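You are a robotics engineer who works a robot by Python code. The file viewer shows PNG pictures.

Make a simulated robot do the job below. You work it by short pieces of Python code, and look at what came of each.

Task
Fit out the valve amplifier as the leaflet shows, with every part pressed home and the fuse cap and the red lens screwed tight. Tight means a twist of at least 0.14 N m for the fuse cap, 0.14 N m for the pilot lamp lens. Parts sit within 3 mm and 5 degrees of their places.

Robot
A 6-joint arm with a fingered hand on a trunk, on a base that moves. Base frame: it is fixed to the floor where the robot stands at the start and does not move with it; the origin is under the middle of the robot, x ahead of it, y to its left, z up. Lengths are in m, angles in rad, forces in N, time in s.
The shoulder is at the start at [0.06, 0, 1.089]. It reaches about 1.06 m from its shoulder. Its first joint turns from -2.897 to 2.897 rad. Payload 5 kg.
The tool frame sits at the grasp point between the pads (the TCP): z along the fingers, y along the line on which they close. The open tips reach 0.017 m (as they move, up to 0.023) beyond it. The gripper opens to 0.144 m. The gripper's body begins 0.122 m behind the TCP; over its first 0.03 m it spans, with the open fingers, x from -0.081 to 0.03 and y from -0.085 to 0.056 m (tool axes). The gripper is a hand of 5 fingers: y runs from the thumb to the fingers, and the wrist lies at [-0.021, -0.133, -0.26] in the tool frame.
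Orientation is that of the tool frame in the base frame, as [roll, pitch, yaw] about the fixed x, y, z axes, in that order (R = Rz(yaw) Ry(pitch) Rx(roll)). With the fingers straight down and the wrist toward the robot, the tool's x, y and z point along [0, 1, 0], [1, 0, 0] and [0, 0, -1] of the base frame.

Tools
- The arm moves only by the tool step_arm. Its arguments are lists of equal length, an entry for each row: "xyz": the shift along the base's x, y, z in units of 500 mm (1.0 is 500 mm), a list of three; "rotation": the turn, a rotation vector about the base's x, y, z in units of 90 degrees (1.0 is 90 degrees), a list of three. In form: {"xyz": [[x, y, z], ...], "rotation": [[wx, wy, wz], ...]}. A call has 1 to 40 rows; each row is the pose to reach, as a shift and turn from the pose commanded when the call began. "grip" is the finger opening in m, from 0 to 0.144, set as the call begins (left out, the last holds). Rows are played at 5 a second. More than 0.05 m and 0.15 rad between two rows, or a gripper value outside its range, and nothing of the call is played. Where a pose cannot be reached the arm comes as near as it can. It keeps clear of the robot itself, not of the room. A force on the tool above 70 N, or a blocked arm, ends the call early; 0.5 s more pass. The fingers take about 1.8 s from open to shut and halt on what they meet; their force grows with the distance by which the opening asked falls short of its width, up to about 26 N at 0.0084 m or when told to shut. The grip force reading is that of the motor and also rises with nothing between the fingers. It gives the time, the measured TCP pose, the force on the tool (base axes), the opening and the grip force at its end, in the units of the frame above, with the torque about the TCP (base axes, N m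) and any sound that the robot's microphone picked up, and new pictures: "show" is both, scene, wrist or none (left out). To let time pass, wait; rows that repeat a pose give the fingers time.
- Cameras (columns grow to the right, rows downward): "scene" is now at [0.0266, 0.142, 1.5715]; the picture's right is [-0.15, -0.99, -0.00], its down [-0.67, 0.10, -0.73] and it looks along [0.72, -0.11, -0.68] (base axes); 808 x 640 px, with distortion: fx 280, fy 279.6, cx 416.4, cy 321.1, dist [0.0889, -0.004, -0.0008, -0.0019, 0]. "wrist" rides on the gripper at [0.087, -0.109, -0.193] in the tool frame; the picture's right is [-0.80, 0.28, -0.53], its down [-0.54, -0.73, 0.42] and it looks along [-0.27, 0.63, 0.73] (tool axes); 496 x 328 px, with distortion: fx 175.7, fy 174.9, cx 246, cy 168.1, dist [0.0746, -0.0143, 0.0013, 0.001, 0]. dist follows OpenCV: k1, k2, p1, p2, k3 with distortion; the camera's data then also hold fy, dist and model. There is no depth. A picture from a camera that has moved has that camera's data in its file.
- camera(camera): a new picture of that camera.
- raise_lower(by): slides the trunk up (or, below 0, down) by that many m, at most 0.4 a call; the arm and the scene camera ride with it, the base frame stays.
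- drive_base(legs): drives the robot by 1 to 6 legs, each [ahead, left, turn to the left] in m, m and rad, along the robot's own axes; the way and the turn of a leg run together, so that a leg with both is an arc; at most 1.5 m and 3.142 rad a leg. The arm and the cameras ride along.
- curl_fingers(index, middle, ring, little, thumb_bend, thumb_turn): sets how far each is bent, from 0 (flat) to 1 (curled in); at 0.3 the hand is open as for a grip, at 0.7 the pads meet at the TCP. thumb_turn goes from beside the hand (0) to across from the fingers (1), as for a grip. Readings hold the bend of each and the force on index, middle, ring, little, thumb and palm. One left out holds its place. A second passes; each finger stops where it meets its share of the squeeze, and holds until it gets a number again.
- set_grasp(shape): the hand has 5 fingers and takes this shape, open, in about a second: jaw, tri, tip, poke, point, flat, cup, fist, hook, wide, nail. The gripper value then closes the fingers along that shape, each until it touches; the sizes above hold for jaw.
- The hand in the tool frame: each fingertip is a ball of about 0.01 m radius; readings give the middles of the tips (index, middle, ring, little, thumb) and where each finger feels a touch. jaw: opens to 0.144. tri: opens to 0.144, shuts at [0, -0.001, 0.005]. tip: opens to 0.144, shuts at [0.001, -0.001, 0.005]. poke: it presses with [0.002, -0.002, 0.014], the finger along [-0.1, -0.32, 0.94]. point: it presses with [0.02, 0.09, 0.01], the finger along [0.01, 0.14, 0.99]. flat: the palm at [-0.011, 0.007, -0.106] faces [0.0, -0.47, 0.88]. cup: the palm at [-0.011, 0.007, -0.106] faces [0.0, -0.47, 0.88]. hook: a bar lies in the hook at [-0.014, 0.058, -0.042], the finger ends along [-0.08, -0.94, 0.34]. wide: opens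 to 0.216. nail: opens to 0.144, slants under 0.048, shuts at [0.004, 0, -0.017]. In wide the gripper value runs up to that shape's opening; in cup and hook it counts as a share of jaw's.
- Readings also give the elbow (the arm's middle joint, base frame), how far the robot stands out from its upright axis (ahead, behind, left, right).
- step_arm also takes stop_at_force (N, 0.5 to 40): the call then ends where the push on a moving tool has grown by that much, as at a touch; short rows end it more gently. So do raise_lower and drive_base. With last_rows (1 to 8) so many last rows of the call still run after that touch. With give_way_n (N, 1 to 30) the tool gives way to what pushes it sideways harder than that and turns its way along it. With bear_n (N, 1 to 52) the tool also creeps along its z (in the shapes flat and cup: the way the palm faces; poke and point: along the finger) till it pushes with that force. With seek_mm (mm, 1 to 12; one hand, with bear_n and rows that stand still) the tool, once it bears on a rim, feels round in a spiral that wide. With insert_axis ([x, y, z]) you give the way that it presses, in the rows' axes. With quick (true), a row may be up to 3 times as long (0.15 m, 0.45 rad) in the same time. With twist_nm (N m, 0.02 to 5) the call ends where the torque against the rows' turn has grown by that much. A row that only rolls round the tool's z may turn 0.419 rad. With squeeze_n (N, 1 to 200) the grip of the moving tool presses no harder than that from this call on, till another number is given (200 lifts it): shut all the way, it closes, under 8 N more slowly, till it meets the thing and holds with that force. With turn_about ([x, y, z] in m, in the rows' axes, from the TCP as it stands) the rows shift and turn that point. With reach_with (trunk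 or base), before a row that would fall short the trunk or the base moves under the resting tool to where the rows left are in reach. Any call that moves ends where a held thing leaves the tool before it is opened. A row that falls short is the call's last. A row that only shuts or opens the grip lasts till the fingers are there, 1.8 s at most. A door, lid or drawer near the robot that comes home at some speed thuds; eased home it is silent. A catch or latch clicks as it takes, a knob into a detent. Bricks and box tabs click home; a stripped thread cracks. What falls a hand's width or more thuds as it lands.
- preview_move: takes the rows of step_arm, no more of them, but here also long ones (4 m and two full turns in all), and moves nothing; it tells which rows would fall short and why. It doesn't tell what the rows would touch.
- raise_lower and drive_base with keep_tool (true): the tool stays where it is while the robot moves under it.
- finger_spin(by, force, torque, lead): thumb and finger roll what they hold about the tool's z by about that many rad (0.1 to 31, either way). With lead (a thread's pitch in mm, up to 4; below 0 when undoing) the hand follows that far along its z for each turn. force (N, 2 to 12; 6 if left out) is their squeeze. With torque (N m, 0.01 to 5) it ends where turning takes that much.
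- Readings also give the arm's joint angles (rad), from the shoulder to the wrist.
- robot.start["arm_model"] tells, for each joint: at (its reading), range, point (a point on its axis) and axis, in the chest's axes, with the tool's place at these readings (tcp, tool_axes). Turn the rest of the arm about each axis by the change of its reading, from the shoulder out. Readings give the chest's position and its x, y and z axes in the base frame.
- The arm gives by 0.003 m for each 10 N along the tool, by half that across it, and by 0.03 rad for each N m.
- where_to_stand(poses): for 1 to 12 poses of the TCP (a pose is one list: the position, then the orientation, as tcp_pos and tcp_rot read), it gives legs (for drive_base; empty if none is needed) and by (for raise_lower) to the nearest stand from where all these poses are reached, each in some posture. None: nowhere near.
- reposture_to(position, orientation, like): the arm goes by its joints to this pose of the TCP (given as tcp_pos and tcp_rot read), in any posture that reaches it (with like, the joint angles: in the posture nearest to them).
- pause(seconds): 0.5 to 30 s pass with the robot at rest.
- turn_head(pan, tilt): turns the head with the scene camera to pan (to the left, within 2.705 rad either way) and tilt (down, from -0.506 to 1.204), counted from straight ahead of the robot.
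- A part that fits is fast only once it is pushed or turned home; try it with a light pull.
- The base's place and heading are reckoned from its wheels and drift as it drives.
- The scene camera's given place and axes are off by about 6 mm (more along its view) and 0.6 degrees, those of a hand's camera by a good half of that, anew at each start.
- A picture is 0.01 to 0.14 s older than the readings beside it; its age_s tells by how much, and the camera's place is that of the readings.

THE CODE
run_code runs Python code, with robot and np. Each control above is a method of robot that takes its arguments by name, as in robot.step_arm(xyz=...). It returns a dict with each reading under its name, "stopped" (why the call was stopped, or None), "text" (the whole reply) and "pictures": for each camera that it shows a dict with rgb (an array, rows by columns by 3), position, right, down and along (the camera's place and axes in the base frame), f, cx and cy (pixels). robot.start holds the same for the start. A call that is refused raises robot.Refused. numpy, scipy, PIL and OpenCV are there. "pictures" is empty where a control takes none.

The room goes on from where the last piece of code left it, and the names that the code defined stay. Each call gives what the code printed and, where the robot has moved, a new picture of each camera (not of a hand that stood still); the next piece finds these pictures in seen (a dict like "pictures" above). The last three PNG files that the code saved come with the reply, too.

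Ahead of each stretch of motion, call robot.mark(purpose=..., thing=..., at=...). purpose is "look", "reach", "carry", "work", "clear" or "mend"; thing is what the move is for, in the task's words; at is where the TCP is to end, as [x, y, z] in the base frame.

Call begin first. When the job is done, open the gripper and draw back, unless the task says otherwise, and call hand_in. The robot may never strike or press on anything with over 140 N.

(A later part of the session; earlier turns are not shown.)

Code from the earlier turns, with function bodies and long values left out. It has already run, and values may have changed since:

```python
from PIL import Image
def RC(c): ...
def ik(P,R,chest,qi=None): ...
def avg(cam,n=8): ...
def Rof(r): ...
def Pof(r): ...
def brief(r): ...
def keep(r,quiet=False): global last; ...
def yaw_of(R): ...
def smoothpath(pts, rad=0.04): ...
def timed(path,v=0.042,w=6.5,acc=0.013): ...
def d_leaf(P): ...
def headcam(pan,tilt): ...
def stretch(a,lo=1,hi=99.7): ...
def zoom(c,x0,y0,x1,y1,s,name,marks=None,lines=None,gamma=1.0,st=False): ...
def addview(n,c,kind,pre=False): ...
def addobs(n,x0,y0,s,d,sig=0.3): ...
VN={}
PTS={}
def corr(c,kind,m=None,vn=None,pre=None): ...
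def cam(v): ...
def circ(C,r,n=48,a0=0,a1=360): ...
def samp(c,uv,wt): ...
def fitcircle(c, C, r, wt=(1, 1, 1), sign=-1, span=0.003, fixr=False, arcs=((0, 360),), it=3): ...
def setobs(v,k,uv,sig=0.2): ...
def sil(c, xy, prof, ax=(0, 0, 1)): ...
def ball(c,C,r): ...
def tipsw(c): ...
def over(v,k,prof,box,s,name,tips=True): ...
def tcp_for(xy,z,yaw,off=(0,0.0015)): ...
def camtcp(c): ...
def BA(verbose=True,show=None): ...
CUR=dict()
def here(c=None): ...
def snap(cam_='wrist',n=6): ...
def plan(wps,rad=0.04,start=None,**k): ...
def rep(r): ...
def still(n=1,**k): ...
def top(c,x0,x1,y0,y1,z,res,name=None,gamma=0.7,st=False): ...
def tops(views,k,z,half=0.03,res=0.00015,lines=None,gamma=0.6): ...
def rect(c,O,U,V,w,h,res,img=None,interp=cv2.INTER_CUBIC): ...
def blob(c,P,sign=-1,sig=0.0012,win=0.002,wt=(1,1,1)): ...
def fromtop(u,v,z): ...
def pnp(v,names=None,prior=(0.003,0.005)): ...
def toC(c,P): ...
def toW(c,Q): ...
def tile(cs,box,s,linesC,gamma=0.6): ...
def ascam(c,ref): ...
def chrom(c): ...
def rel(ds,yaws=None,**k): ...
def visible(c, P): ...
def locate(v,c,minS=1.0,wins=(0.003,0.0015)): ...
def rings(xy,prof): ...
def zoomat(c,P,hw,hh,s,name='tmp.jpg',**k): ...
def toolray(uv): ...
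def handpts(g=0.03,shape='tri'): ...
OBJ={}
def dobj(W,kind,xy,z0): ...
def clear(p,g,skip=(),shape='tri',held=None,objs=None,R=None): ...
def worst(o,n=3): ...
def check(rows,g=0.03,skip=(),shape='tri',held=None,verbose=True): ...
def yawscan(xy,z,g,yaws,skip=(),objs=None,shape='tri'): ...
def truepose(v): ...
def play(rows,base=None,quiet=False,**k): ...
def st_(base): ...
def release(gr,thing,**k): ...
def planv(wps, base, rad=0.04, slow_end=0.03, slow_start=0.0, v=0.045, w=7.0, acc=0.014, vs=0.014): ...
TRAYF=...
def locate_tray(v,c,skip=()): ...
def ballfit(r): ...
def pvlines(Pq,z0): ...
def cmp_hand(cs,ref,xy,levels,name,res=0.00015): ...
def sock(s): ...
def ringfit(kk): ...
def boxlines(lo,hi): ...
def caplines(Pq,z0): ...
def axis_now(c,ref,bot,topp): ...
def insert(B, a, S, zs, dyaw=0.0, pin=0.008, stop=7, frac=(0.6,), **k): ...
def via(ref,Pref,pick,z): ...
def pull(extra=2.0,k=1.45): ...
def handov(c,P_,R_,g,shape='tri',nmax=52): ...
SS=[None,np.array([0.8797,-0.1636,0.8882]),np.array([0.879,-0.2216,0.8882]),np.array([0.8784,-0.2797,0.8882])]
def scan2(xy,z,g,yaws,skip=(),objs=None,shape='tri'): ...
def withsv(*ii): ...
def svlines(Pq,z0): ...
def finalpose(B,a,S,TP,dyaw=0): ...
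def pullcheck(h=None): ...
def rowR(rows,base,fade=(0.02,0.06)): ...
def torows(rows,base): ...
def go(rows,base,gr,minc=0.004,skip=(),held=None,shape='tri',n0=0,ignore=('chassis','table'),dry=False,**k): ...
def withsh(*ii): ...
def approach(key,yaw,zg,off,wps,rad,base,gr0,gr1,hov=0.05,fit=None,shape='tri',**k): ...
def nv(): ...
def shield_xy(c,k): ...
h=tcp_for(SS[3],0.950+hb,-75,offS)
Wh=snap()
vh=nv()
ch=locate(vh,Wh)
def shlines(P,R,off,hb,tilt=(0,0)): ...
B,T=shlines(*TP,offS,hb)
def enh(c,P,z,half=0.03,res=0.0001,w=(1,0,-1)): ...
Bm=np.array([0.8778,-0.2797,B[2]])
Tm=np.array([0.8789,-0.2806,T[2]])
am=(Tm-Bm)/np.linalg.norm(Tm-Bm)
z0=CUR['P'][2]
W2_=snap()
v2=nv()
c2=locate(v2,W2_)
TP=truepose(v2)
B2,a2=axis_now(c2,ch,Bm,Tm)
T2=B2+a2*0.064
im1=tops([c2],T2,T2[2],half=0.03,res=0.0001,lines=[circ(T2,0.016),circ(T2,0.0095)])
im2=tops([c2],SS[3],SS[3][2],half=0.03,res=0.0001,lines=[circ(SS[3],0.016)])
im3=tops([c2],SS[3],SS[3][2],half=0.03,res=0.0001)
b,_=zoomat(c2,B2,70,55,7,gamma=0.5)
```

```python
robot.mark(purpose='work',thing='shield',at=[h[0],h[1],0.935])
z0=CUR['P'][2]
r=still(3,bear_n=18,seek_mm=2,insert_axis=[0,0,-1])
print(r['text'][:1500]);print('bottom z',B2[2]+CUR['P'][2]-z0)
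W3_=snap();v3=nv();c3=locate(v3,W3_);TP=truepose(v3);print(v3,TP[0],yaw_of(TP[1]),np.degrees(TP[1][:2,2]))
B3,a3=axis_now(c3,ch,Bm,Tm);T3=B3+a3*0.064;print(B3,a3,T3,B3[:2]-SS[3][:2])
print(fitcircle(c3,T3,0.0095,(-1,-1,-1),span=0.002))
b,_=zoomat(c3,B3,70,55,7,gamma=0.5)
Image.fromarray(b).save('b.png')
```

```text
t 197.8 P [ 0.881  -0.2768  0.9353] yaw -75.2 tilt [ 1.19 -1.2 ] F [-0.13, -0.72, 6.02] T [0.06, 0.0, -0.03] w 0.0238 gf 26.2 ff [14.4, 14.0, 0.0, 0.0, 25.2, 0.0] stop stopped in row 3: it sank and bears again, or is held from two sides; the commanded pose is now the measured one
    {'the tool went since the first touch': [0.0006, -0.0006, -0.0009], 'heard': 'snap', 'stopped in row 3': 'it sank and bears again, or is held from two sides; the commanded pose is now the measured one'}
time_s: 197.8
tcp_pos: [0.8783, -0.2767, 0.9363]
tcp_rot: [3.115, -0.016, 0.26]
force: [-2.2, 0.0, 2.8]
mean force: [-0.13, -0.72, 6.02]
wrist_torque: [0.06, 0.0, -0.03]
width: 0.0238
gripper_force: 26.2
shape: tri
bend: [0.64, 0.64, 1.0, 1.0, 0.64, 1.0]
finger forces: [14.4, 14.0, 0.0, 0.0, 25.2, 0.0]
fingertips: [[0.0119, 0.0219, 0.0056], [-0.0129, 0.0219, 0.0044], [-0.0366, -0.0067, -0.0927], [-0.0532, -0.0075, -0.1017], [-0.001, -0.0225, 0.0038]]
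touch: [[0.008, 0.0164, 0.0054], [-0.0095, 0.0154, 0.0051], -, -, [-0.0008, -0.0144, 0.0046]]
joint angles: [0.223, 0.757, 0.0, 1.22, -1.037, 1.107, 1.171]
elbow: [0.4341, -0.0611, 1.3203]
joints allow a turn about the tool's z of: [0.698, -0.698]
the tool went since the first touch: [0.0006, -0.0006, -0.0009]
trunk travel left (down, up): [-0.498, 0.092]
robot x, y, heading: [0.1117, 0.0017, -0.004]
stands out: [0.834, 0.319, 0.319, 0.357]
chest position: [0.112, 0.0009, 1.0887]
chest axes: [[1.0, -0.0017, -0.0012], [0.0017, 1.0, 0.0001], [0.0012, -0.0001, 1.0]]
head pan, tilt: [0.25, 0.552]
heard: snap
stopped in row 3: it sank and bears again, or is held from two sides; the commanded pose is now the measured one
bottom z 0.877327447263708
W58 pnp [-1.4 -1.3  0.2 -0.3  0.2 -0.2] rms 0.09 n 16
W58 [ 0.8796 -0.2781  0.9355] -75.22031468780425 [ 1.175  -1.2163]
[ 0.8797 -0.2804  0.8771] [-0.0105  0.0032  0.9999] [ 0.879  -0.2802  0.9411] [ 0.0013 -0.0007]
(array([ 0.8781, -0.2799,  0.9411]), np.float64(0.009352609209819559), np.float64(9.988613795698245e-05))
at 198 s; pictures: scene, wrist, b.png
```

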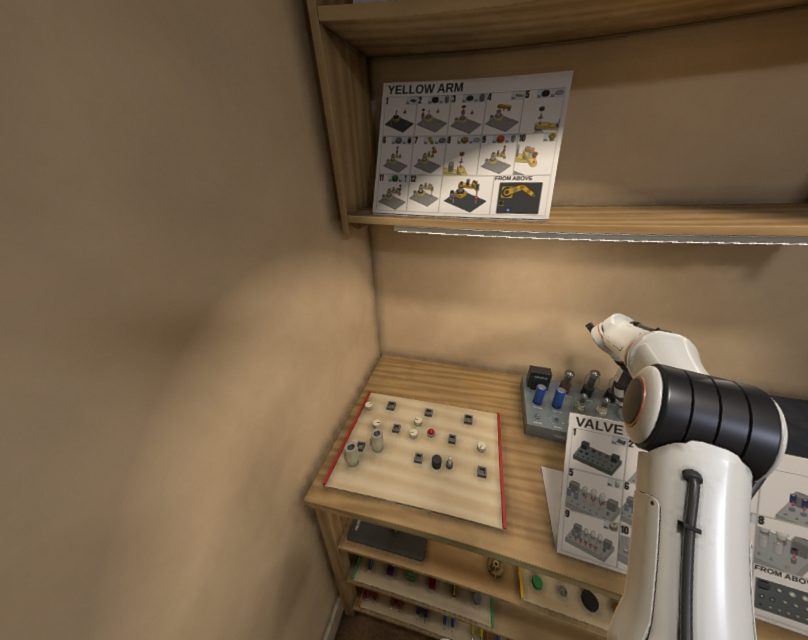

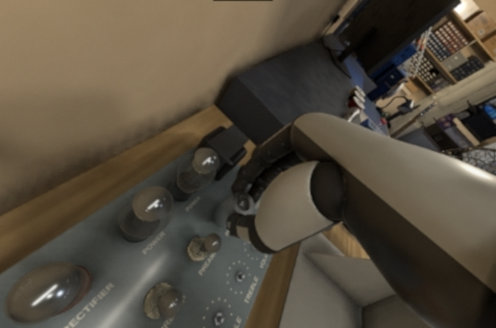

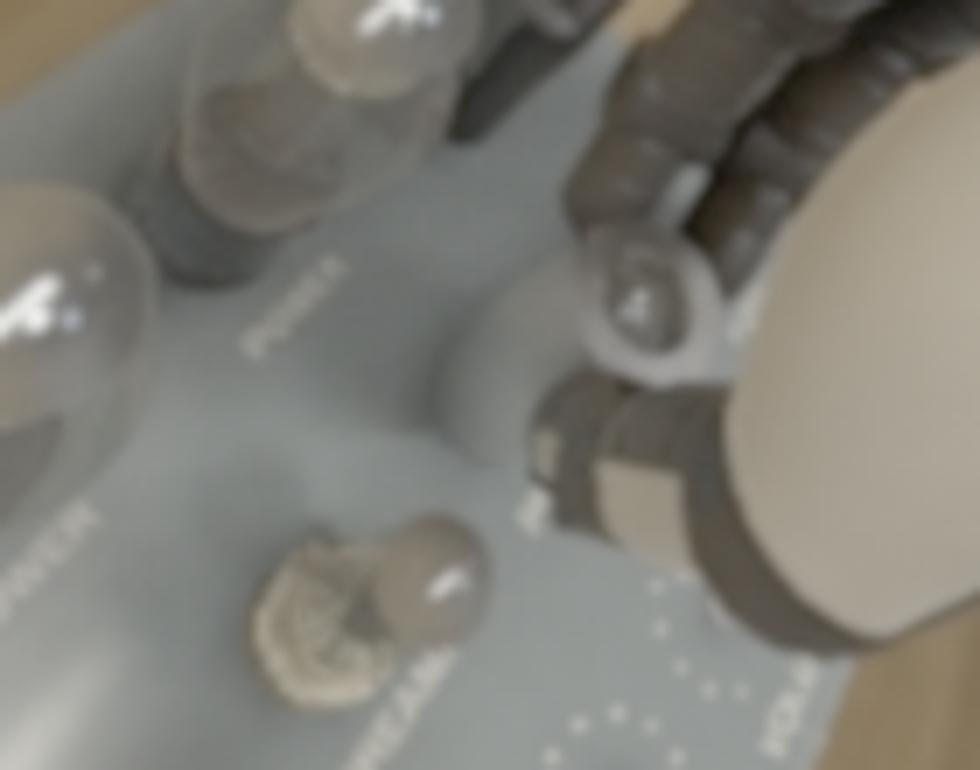

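```python
Fz,dz=pullcheck()
OBJ['S3']=('sh',SS[3][:2],0.8766)
for k in (2,1):
    print('place',k);scan2(SS[k],0.935,0.036,[-75,-60,-45,-30,-15,0,15,30,45,60],skip=('sv%d'%k,),objs=withsh(*range(k+1,4)))
print('pick sh2');yawscan(PTS['sh2'],0.892,0.046,[-30,-15,-5,5,15,30],skip=('sh2',))
```

```text
t 198.4 P [ 0.881  -0.2769  0.9357] yaw -75.2 tilt [ 1.13 -1.1 ] F [-2.2, 0.0, -3.2] T [0.07, 0.01, -0.01] w 0.0238 gf 26.1 ff [14.2, 13.0, 0.0, 0.0, 24.3, 0.1] stop None
pull: Fz -3.2, hand rose 0.3 mm of 3.5
place 2
   [(-75, 'S3', -9), (-60, 'S3', -7), (-45, 'pv1', 0), (-30, 'pv1', 3), (-15, 'pv1', 1), (0, 'pv2', -6), (15, 'pv2', -4), (30, 'pv2', -7), (45, 'pv2', -2), (60, 'sv1', 3)]
place 1
   [(-75, 'S2', -9), (-60, 'S2', -7), (-45, 'pv2', -3), (-30, 'pv2', -1), (-15, 'pv2', -3), (0, 'pv2', 1), (15, 'rect', 3), (30, 'rect', 4), (45, 'rect', 3), (60, 'S2', 4)]
pick sh2
  yaw -30 [('lwall', -11), ('sh1', 8), ('table', 43)] ik 0.000 [ 1.7  -1.11  1.19  1.63]
  yaw -15 [('lwall', 6), ('sh1', 16), ('k2', 40)] ik 0.000 [ 1.82 -1.13  0.96  1.56]
  yaw -5 [('sh1', 22), ('lwall', 22), ('k2', 39)] ik 0.000 [ 1.89 -1.14  0.8   1.5 ]
  yaw 5 [('sh1', 29), ('k2', 38), ('lwall', 41)] ik 0.000 [ 1.94 -1.13  0.64  1.41]
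  yaw 15 [('sh1', 36), ('k2', 39), ('table', 43)] ik 0.000 [ 1.98 -1.09  0.48  1.29]
  yaw 30 [('k2', 39), ('table', 43), ('sh1', 47)] ik 0.000 [ 2.01 -0.8   0.26  0.86]
at 198 s; pictures: scene, wrist
```

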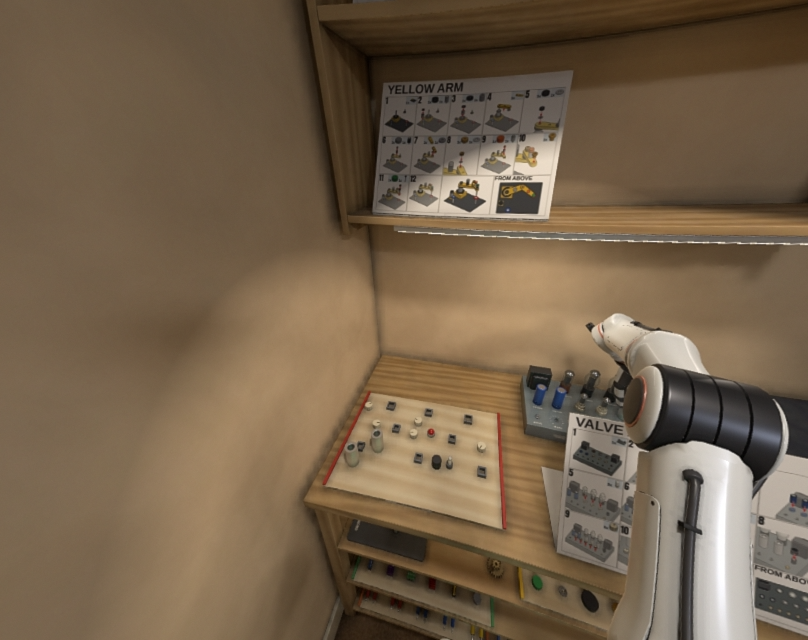

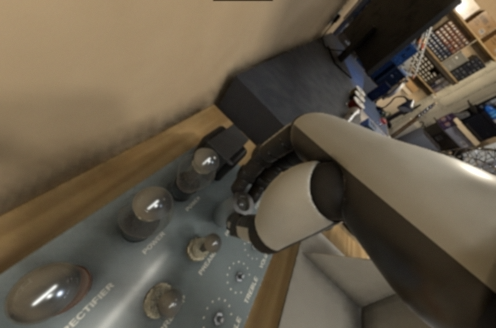

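```python
release(0.036,'shield')
Wx=snap();vx=nv();cx_=locate(vx,Wx);base=truepose(vx);print(base[0])
OFFH=(-0.0005,0.0012)
P0=base[0]
robot.mark(purpose='reach',thing='shield',at=[0.6156,0.4165,0.892])
wps=[[P0[0],P0[1],1.04,-75],[0.86,-0.05,1.04,-62],[0.70,0.30,1.02,-15],[0.6156,0.4155,0.99,0]]
g=tcp_for(PTS['sh2'],0.892,0,OFFH);hh=g+[0,0,0.045,0]
rows=planv(wps+[hh],base,rad=0.06,slow_start=0.015,slow_end=0.001)
Q=go(rows,base,0.036,dry=True,skip=('sv3',));print(np.round(rows,3))
```

```text
t 199.9 P [ 0.8809 -0.2773  0.9386] yaw -75.0 tilt [ 1.27 -1.24] F [-0.86, 0.12, -1.07] T [-0.04, 0.01, -0.01] w 0.0349 gf 0.0 ff [0.0, 0.0, 0.1, 0.0, 0.0, 0.0] stop None
W59 pnp [-0.4 -1.1 -1.  -1.1  0.1 -2. ] rms 0.09 n 16
[ 0.8805 -0.2784  0.9375]
rows 23 ikerr 0.0000 [('S3', 2, 0), ('T2b', 10, 0), ('sv2', 10, 0), ('T2', 15, 0), ('sh2', 26, 22)] min|q6| 0.79 dq [0.07 0.06 0.   0.09 0.03 0.08 0.1 ] qend [-0.91  0.32  0.    1.89 -1.06  0.79  1.31]
[[  0.881  -0.278   0.946 -75.113]
 [  0.881  -0.278   0.963 -75.094]
 [  0.88   -0.278   0.992 -75.019]
 [  0.879  -0.26    1.028 -73.96 ]
 [  0.875  -0.218   1.04  -71.56 ]
 [  0.871  -0.174   1.04  -69.032]
 [  0.867  -0.129   1.04  -66.505]
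 [  0.862  -0.085   1.04  -63.795]
 [  0.852  -0.041   1.039 -60.054]
 [  0.837   0.      1.037 -55.224]
 [  0.818   0.041   1.035 -49.795]
 [  0.8     0.081   1.032 -44.356]
 [  0.781   0.122   1.03  -38.917]
 [  0.763   0.162   1.028 -33.479]
 [  0.744   0.203   1.026 -28.04 ]
 [  0.726   0.243   1.023 -22.601]
 [  0.706   0.283   1.02  -17.285]
 [  0.683   0.321   1.014 -12.276]
 [  0.658   0.357   1.005  -7.601]
 [  0.633   0.391   0.992  -3.16 ]
 [  0.618   0.412   0.968  -0.549]
 [  0.615   0.417   0.946  -0.017]
 [  0.614   0.417   0.937   0.   ]]
at 200 s; pictures: scene, wrist
```

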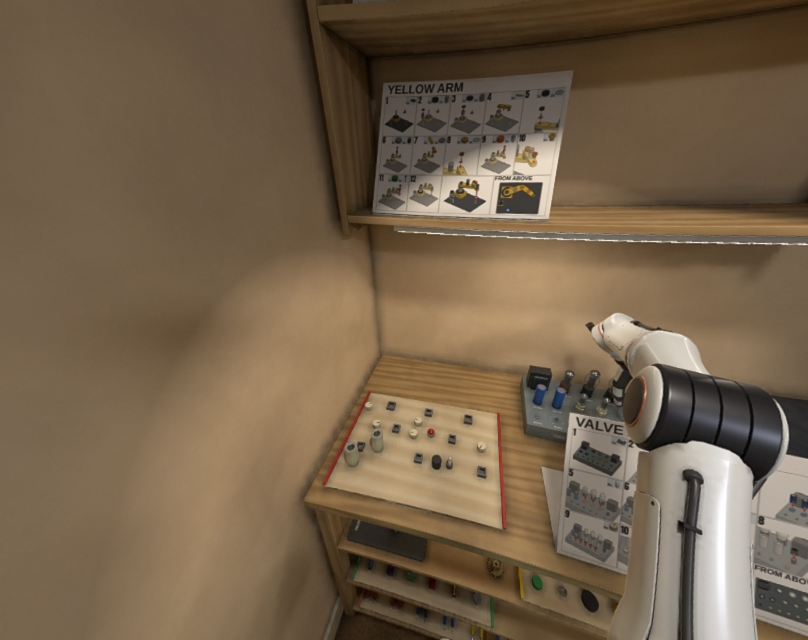

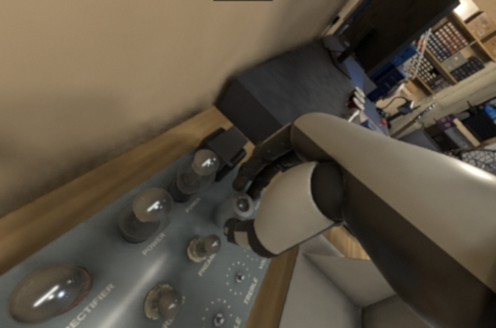

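```python
r=go(rows,base,0.036,skip=('sv3',),minc=0.001)
def hoverlook(key):
    W=snap();v=nv();c=locate_tray(v,W);P,R=truepose(v);print(v,P,yaw_of(R),np.degrees(R[:2,2]));return W,v,c,P,R
Wp,vp,c,P_,R_=hoverlook('sh2');shield_xy(c,'sh2')
Image.fromarray(tops([c],'sh2',0.898,res=0.0001,lines=[circ(PTS['sh2'],0.016),circ(PTS['sh2'],0.0095)])).save('a.png')
```

```text
rows 23 ikerr 0.0000 [('S3', 2, 0), ('T2b', 10, 0), ('sv2', 10, 0), ('T2', 15, 0), ('sh2', 26, 22)] min|q6| 0.79 dq [0.07 0.06 0.   0.09 0.03 0.08 0.1 ] qend [-0.91  0.32  0.    1.89 -1.06  0.79  1.31]
t 205.8 P [0.6129 0.42   0.9363] yaw -0.4 tilt [0.05 0.01] F [-1.3, -0.2, -0.4] T [0.03, 0.0, 0.03] w 0.0349 gf 0.1 ff [0.1, 0.1, 0.0, 0.1, 0.1, 0.1] stop None
   aim [0.6144 0.417  0.937  0.    ] err [-1.5  3.  -0.7]
W60 pnp [ 0.2 -1.7  0.6 -0.2 -0.2  0.2] rms 0.05 n 3 ['k1', 'k2', 'sh1']
W60 [0.6131 0.4183 0.9369] -0.3579667483240291 [0.06   0.0005]
sh2 inner [0.     0.0013] 0.0098 9e-05 outer [-0.0001  0.0011] 0.0158 0.00015
at 206 s; pictures: scene, wrist, a.png
```

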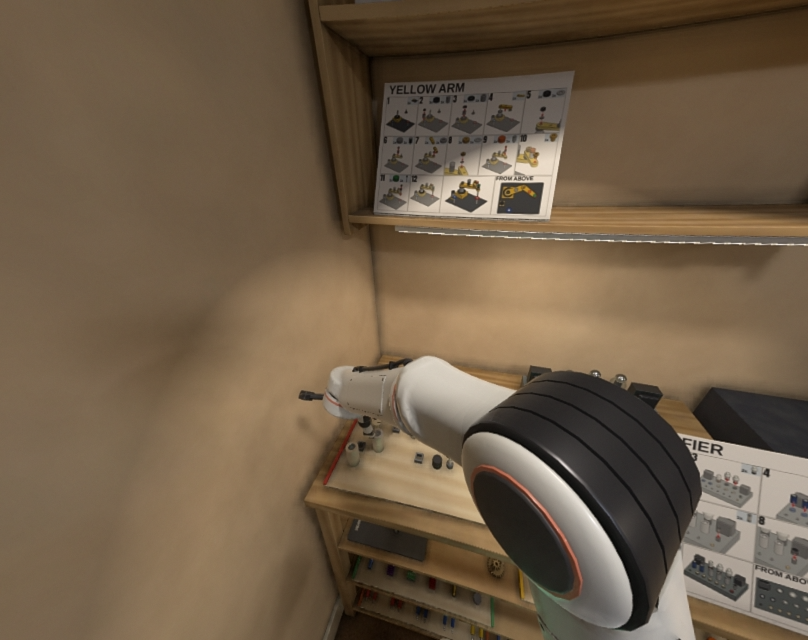

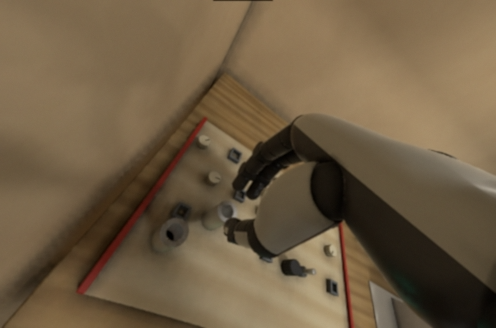

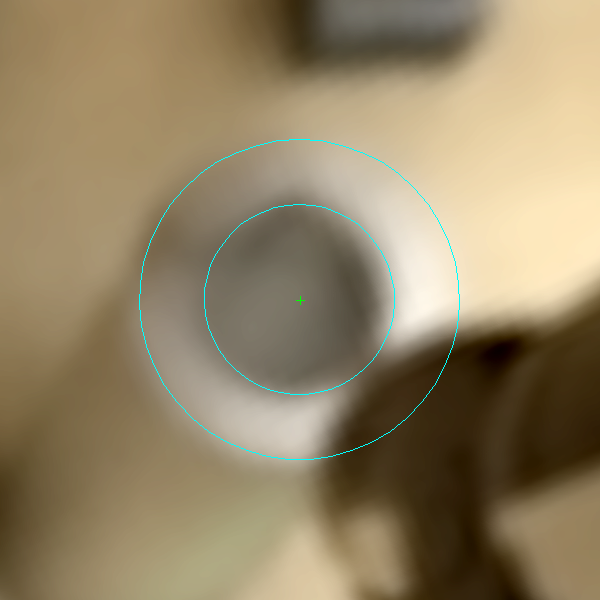

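```python
xy=PTS['sh2'][:2]+[0,0.0009]
g=tcp_for(xy,0.892,0,OFFH)
rows=planv([g],(P_,R_),slow_end=0.02,v=0.02)
robot.mark(purpose='reach',thing='shield',at=g[:3].tolist())
r=go(rows,(P_,R_),0.044,skip=('sh2',),grip=0.044)
Wp=snap();vp=nv();c=locate_tray(vp,Wp,skip=('sh2',));P_,R_=truepose(vp);print(P_,yaw_of(R_))
C,rr,e=fitcircle(c,PTS['sh2'],0.0095,(-1,0,-0.5));print(C,rr,e,'in tool',R_.T@(C-P_))
Image.fromarray(tops([c],C,0.898,res=0.0001,lines=[circ(C,0.016),circ(C,0.0095)])).save('a.png')
```

```text
rows 4 ikerr 0.0000 [('sh1', 24, 3), ('lwall', 29, 0), ('k2', 39, 3), ('k4', 73, 3), ('rim', 89, 3)] min|q6| 0.72 dq [0.01 0.03 0.   0.01 0.03 0.03 0.05] qend [-0.9   0.39  0.    1.92 -1.14  0.72  1.45]
t 207.0 P [0.6142 0.418  0.8932] yaw 0.2 tilt [ 0.15 -0.06] F [0.0, 0.4, -0.5] T [-0.01, -0.01, 0.01] w 0.0415 gf 0.0 ff [0.0, 0.1, 0.0, 0.1, 0.1, 0.0] stop None
   aim [0.6144 0.4179 0.892  0.    ] err [-0.3  0.1  1.2]
W61 pnp [ 0.4 -0.7 -1.3 -0.1  2.5  1.4] rms 0.14 n 3 ['k1', 'k2', 'sh1']
[0.6146 0.4173 0.8919] 0.2410990129591707
[0.6159 0.4167 0.8981] 0.009094397683883293 0.00014124360585482458 in tool [-0.0006  0.0013 -0.0063]
at 207 s; pictures: scene, wrist, a.png
```

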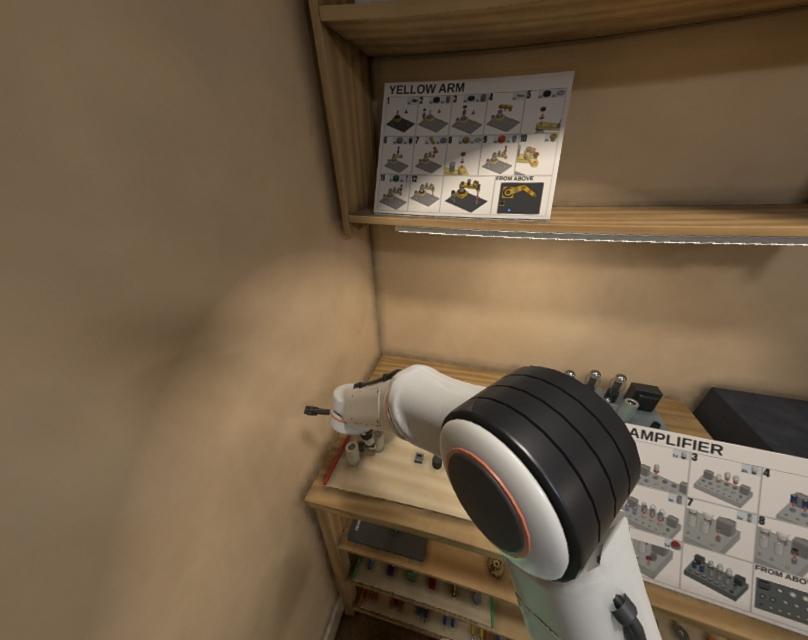

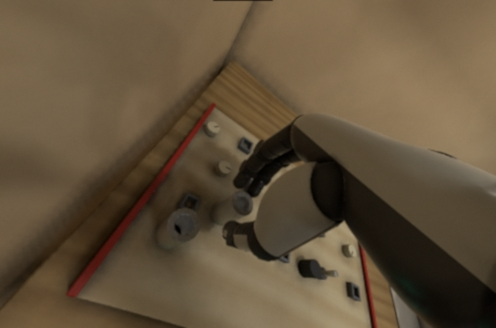

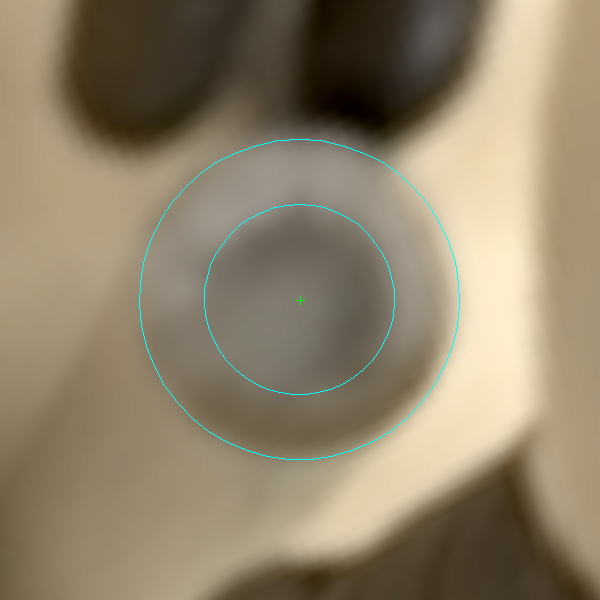

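```python
r=still(1,grip=0.0);bf=ballfit(r);print(bf)
assert 0.0235<bf[2]<0.0258 and np.hypot(bf[0],bf[1]-0.001)<0.003
OBJ.pop('sh2');TRAYF.pop('sh2')
hb=P_[2]-0.834;offS=(-0.0004,0.0017)
h=tcp_for(SS[2],0.950+hb,-30,offS)
base=(P_,R_)
wps=[[P_[0],P_[1],0.965,0],[0.79,0.12,1.04,-20],[0.868,-0.06,1.045,-28],[h[0],h[1],1.04,-30],h]
rows=planv(wps,base,rad=0.07,slow_start=0.012,slow_end=0.015)
robot.mark(purpose='carry',thing='shield',at=h[:3].tolist())
r=go(rows,base,0.03,held=('sh',hb),n0=1,skip=('sv2',))
print(ballfit(r))
def shieldlook(k):
    global Wh,vh,ch,TP,B,T
    Wh=snap();vh=nv();ch=locate(vh,Wh);TP=truepose(vh);print(vh,TP[0],yaw_of(TP[1]),np.degrees(TP[1][:2,2]))
    B,T=shlines(*TP,offS,hb);print('B',B,'T',T,B[:2]-SS[k][:2])
    print(fitcircle(ch,T,0.0095,(-1,-1,-1),span=0.002))
    Image.fromarray(np.hstack([tops([ch],T,T[2],res=0.0001,lines=[circ(T,0.016),circ(T,0.0095)]),tops([ch],B,B[2],res=0.0001,lines=[circ(B,0.016)]),tops([ch],B,B[2],res=0.0001)])).save('a.png')
    S=snap('scene',8);cS=corr(S,'s',None,VN['S4'])
    a,_=zoomat(cS,B,40,35,12,lines=[circ(T,0.016),circ(B,0.016),circ(SS[k],0.0135)],gamma=0.7)
    b,_=zoomat(cS,B,40,35,12,gamma=0.7)
    Image.fromarray(np.hstack([a,b])).save('b.png')
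shieldlook(2)
```

```text
t 208.5 P [0.6139 0.4179 0.8932] yaw 0.2 tilt [ 0.17 -0.09] F [0.12, 0.02, 0.35] T [-0.03, -0.01, -0.01] w 0.0244 gf 17.8 ff [7.3, 9.1, 0.0, 0.0, 17.0, 0.1] stop None
[0.0019 0.003  0.0242]
rows 21 ikerr 0.0000 [('cap2', 27, 15), ('cap1', 28, 14), ('S3', 28, 20), ('sv1', 32, 17), ('lwall', 32, 1)] min|q6| 0.69 dq [0.08 0.05 0.   0.06 0.06 0.04 0.09] qend [ 0.3   0.52  0.    1.41 -0.42  0.69  0.21]
t 213.8 P [ 0.8784 -0.2185  1.0084] yaw -29.7 tilt [0.08 0.17] F [-0.8, -0.4, -0.1] T [-0.02, -0.03, 0.02] w 0.0244 gf 18.3 ff [7.9, 10.3, 0.1, 0.0, 17.2, 0.0] stop None
   aim [  0.8777  -0.2204   1.0079 -30.    ] err [0.6 1.9 0.5]
[0.0005 0.0023 0.024 ]
W62 pnp [-0.6 -1.8  0.4 -1.5  0.4 -2.1] rms 0.08 n 43
W62 [ 0.8777 -0.2202  1.0088] -29.84235336777931 [0.0574 0.0859]
B [ 0.8791 -0.2213  0.9509] T [ 0.879  -0.2214  1.0149] [0.0001 0.0003]
(array([ 0.879 , -0.2208,  1.0149]), np.float64(0.008784653774242606), np.float64(9.699062913513462e-05))
at 214 s; pictures: scene, wrist, a.png, b.png
```

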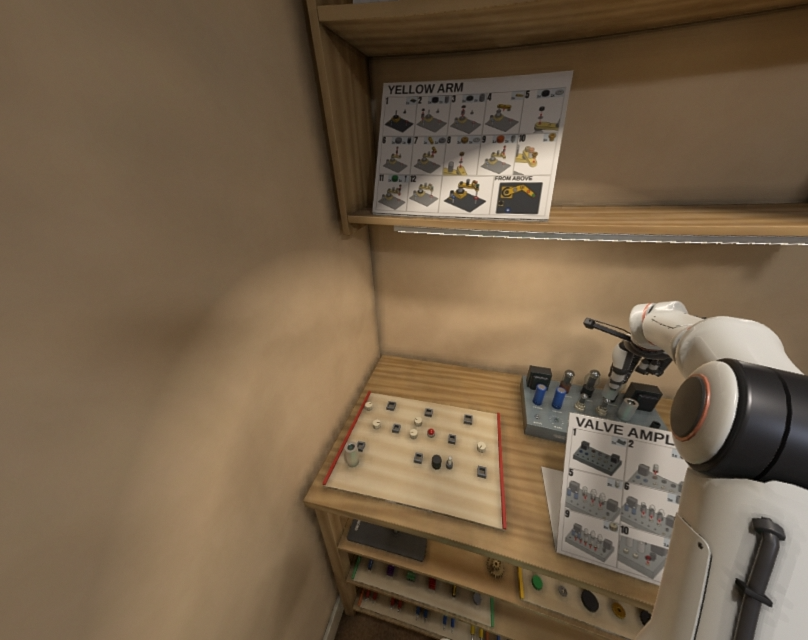

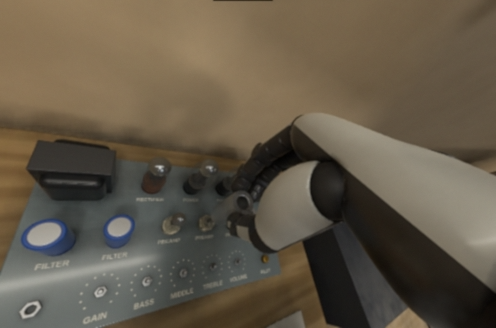

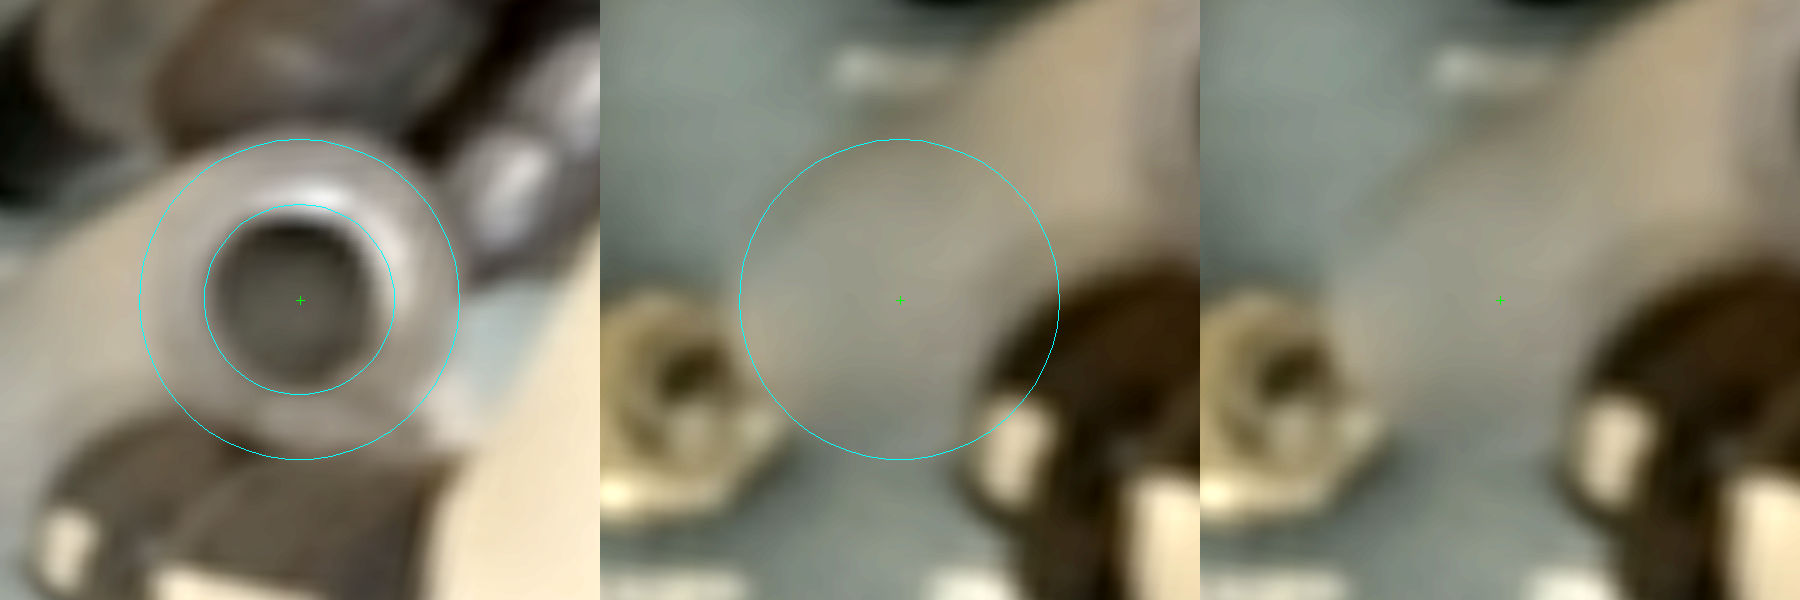

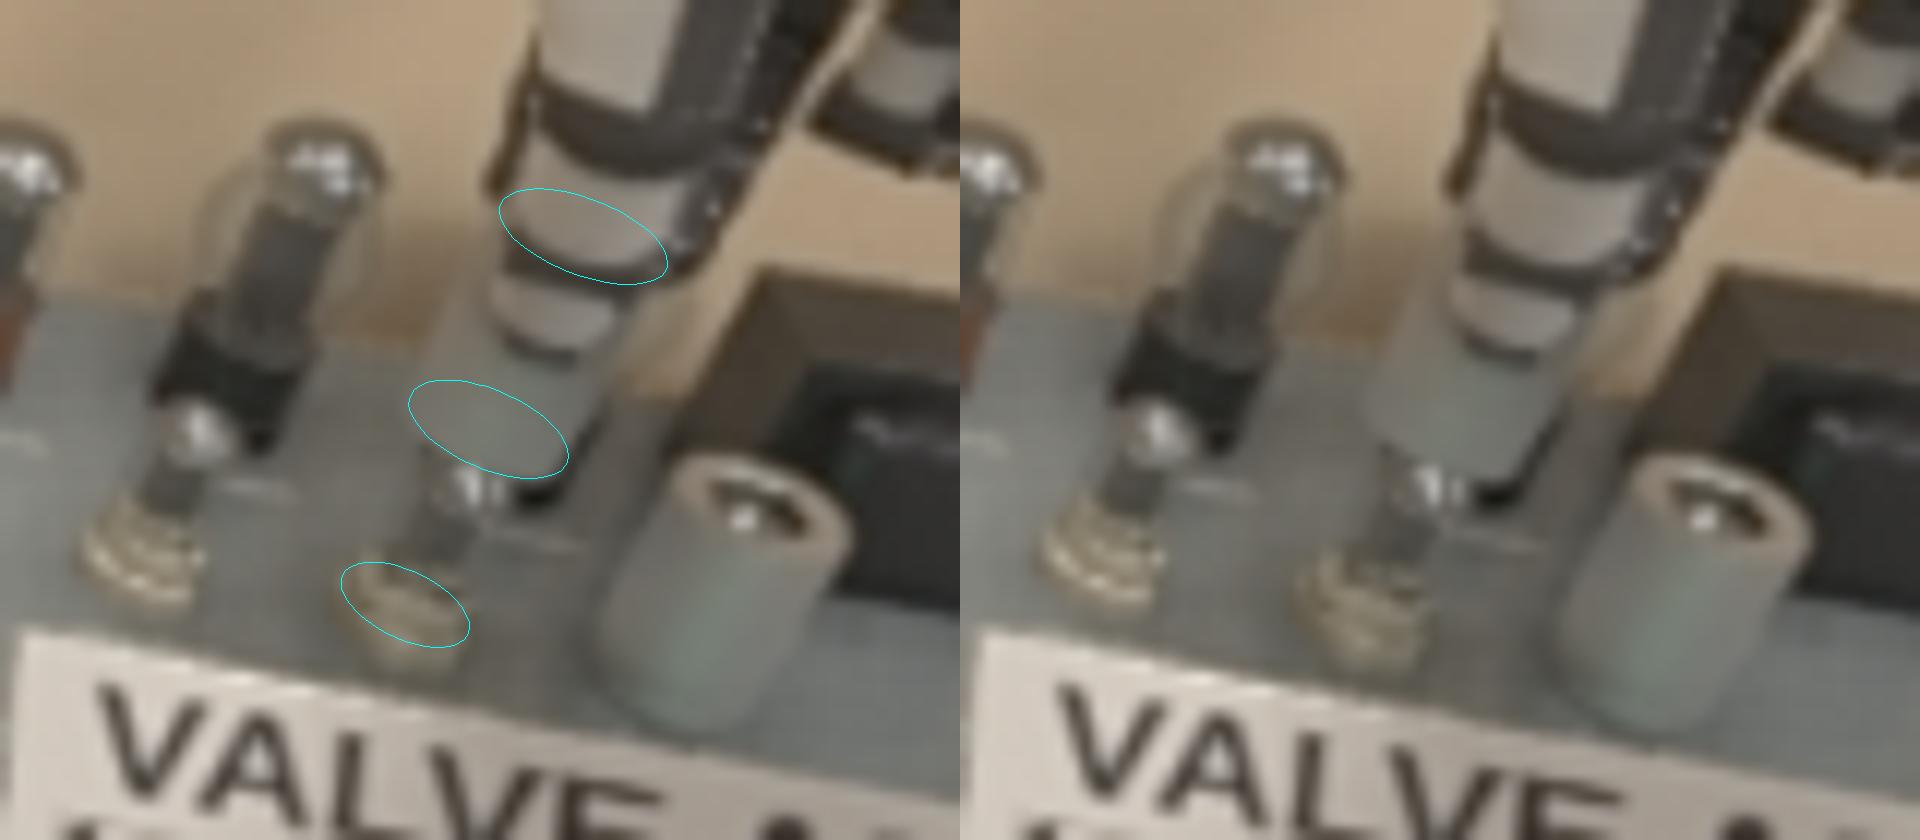

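```python
Bm=B+[0,0.0004,0];Tm=T+[0,0.0003,0];am=(Tm-Bm)/np.linalg.norm(Tm-Bm)
robot.mark(purpose='carry',thing='shield',at=[h[0],h[1],0.935])
z0=CUR['P'][2]
r=insert(Bm,am,SS[2],[5,15,25,35,45,53,58,60],pin=0.0,stop=5)
zb=B[2]+CUR['P'][2]-z0;print('bottom z now',zb)
assert zb<0.894
robot.mark(purpose='work',thing='shield',at=[h[0],h[1],0.935])
r=still(3,bear_n=18,seek_mm=2,insert_axis=[0,0,-1])
print('bottom z',B[2]+CUR['P'][2]-z0)
def seated(k):
    W3_=snap();v3=nv();c3=locate(v3,W3_);TP=truepose(v3);print(v3,TP[0],yaw_of(TP[1]),np.degrees(TP[1][:2,2]))
    B3,a3=axis_now(c3,ch,Bm,Tm);T3=B3+a3*0.064;print(B3,a3,T3,B3[:2]-SS[k][:2])
    print(fitcircle(c3,T3,0.0095,(-1,-1,-1),span=0.002))
    b,_=zoomat(c3,B3,70,55,7,gamma=0.5)
    Image.fromarray(b).save('b.png');return B3
B3=seated(2)
```

```text
shift [ -0.1  -0.7 -62.7] turn [-0.18  0.06  0.  ]
t 216.7 P [ 0.8769 -0.2199  0.9476] yaw -29.7 tilt [0.03 0.1 ] F [0.1, -0.4, 0.4] T [-0.01, 0.02, 0.04] w 0.0243 gf 18.3 ff [8.9, 10.4, 0.0, 0.0, 16.8, 0.0] stop None
bottom z now 0.890126780275456
t 219.4 P [ 0.8783 -0.2205  0.9352] yaw -29.8 tilt [ 0.51 -0.28] F [-1.38, 0.46, 6.1] T [0.01, 0.04, -0.04] w 0.0244 gf 26.0 ff [10.7, 14.0, 0.0, 0.0, 27.5, 0.1] stop stopped in row 3: it sank and bears again, or is held from two sides; the commanded pose is now the measured one
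    {'the tool went since the first touch': [0.0006, -0.0002, -0.0015], 'heard': 'snap', 'stopped in row 3': 'it sank and bears again, or is held from two sides; the commanded pose is now the measured one'}
bottom z 0.8777165707557728
W63 pnp [-0.3 -0.3  0.1 -0.5 -0.  -1.6] rms 0.06 n 39
W63 [ 0.878  -0.2207  0.9353] -29.908533397986183 [ 0.5081 -0.3069]
[ 0.8798 -0.2218  0.8775] [-0.0089  0.0038  1.    ] [ 0.8792 -0.2216  0.9415] [ 0.0008 -0.0002]
(array([ 0.8785, -0.221 ,  0.9415]), np.float64(0.009221191675308448), np.float64(9.341235545827091e-05))
at 219 s; pictures: scene, wrist, b.png
```

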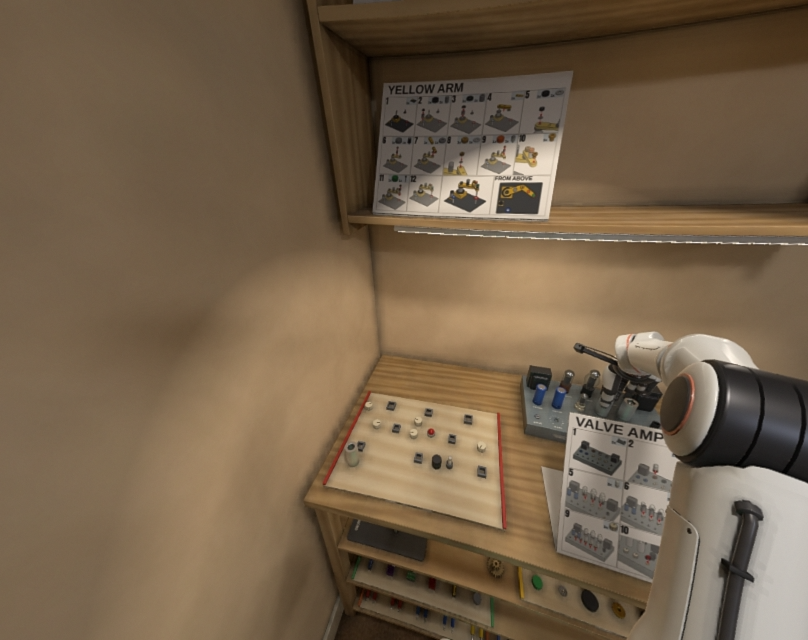

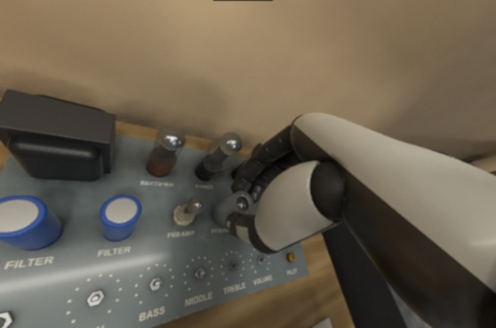

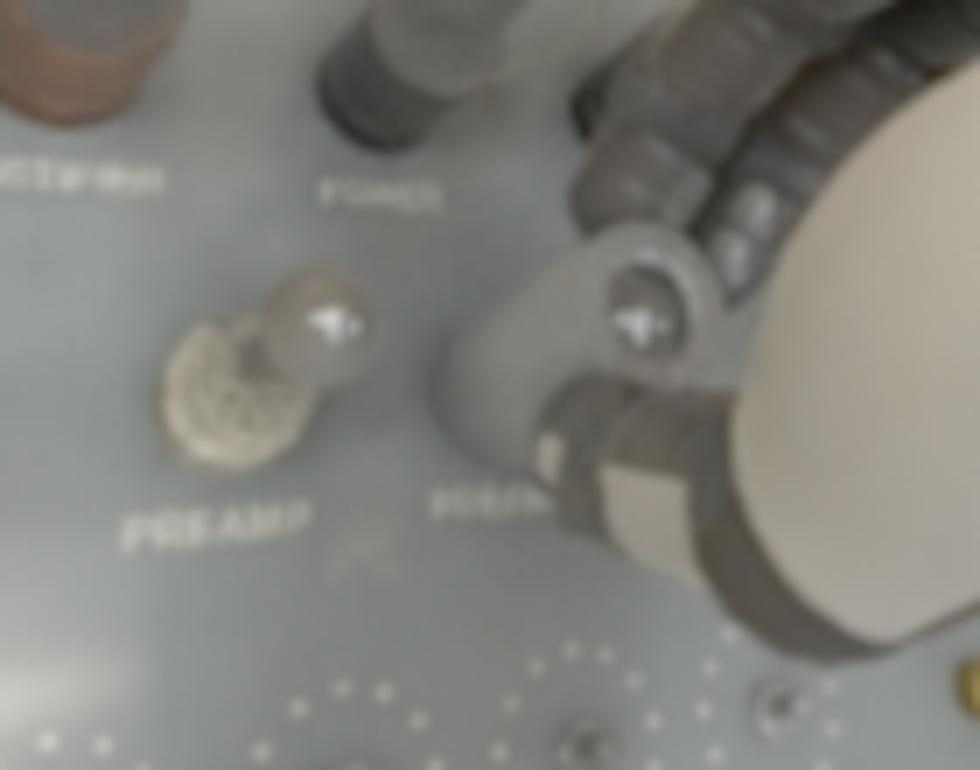

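```python
Fz,dz=pullcheck();assert Fz<-1.2
OBJ['S2']=('sh',SS[2][:2],0.8766)
release(0.034,'shield')
Wx=snap();vx=nv();cx_=locate(vx,Wx);base=truepose(vx);print(base[0])
print('pick sh1');yawscan(PTS['sh1'],0.892,0.044,[15,25,35,45,55,65,80],skip=('sh1',))
print('place');yawscan(SS[1],0.935,0.034,[15,22,30,38,45,52,60,70],skip=('sv1',))
```

```text
t 220.0 P [ 0.8783 -0.2202  0.9364] yaw -29.8 tilt [ 0.4  -0.33] F [-2.6, 0.6, -1.1] T [-0.01, 0.04, -0.02] w 0.0243 gf 26.1 ff [10.9, 13.8, 0.1, 0.0, 25.8, 0.0] stop None
pull: Fz -1.1, hand rose 1.1 mm of 3.5
Traceback (most recent call last):
  File "code108", line 1, in <module>
    Fz,dz=pullcheck();assert Fz<-1.2
                             ^^^^^^^
AssertionError
at 220 s; pictures: scene, wrist
```

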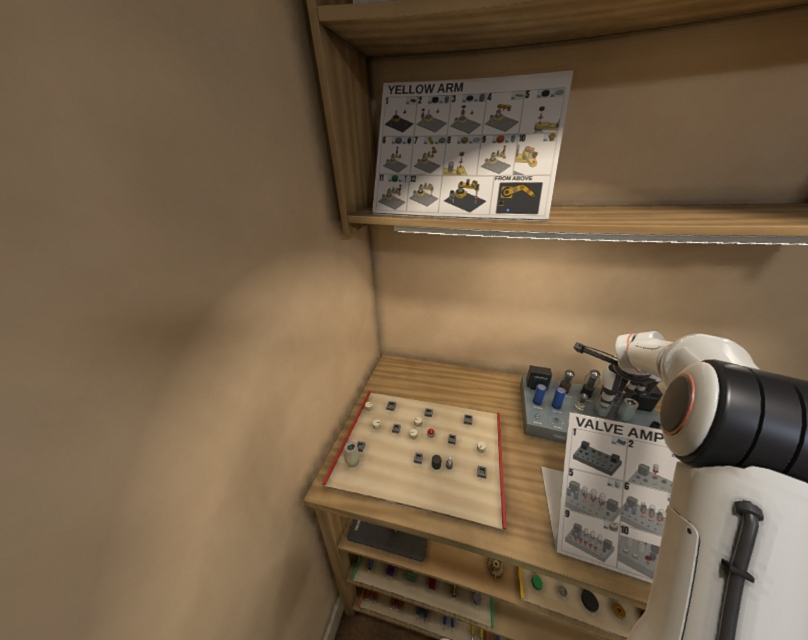

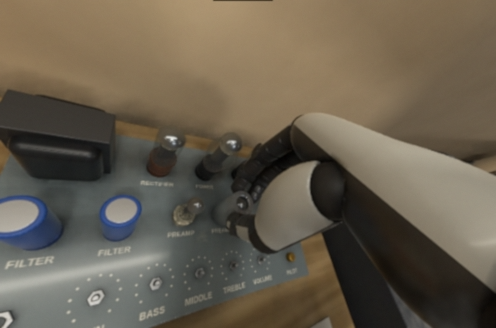

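```python
r=keep(robot.pause(seconds=0.5),True);print(r.get('mean force'),r['force'])
B4=seated(2)
```

```text
[-2.48, 0.74, -1.82] [-3.0, 0.6, -1.2]
W64 pnp [-0.5 -0.4 -0.6 -0.  -0.1 -3. ] rms 0.06 n 39
W64 [ 0.8777 -0.2206  0.9358] -29.933386928663012 [ 0.4266 -0.3361]
[ 0.8794 -0.2218  0.8779] [-0.0074  0.0043  1.    ] [ 0.8789 -0.2215  0.9419] [ 0.0004 -0.0002]
(array([ 0.8784, -0.2208,  0.9419]), np.float64(0.009074376758115578), np.float64(8.87979011997191e-05))
at 221 s; pictures: scene, wrist, b.png
```

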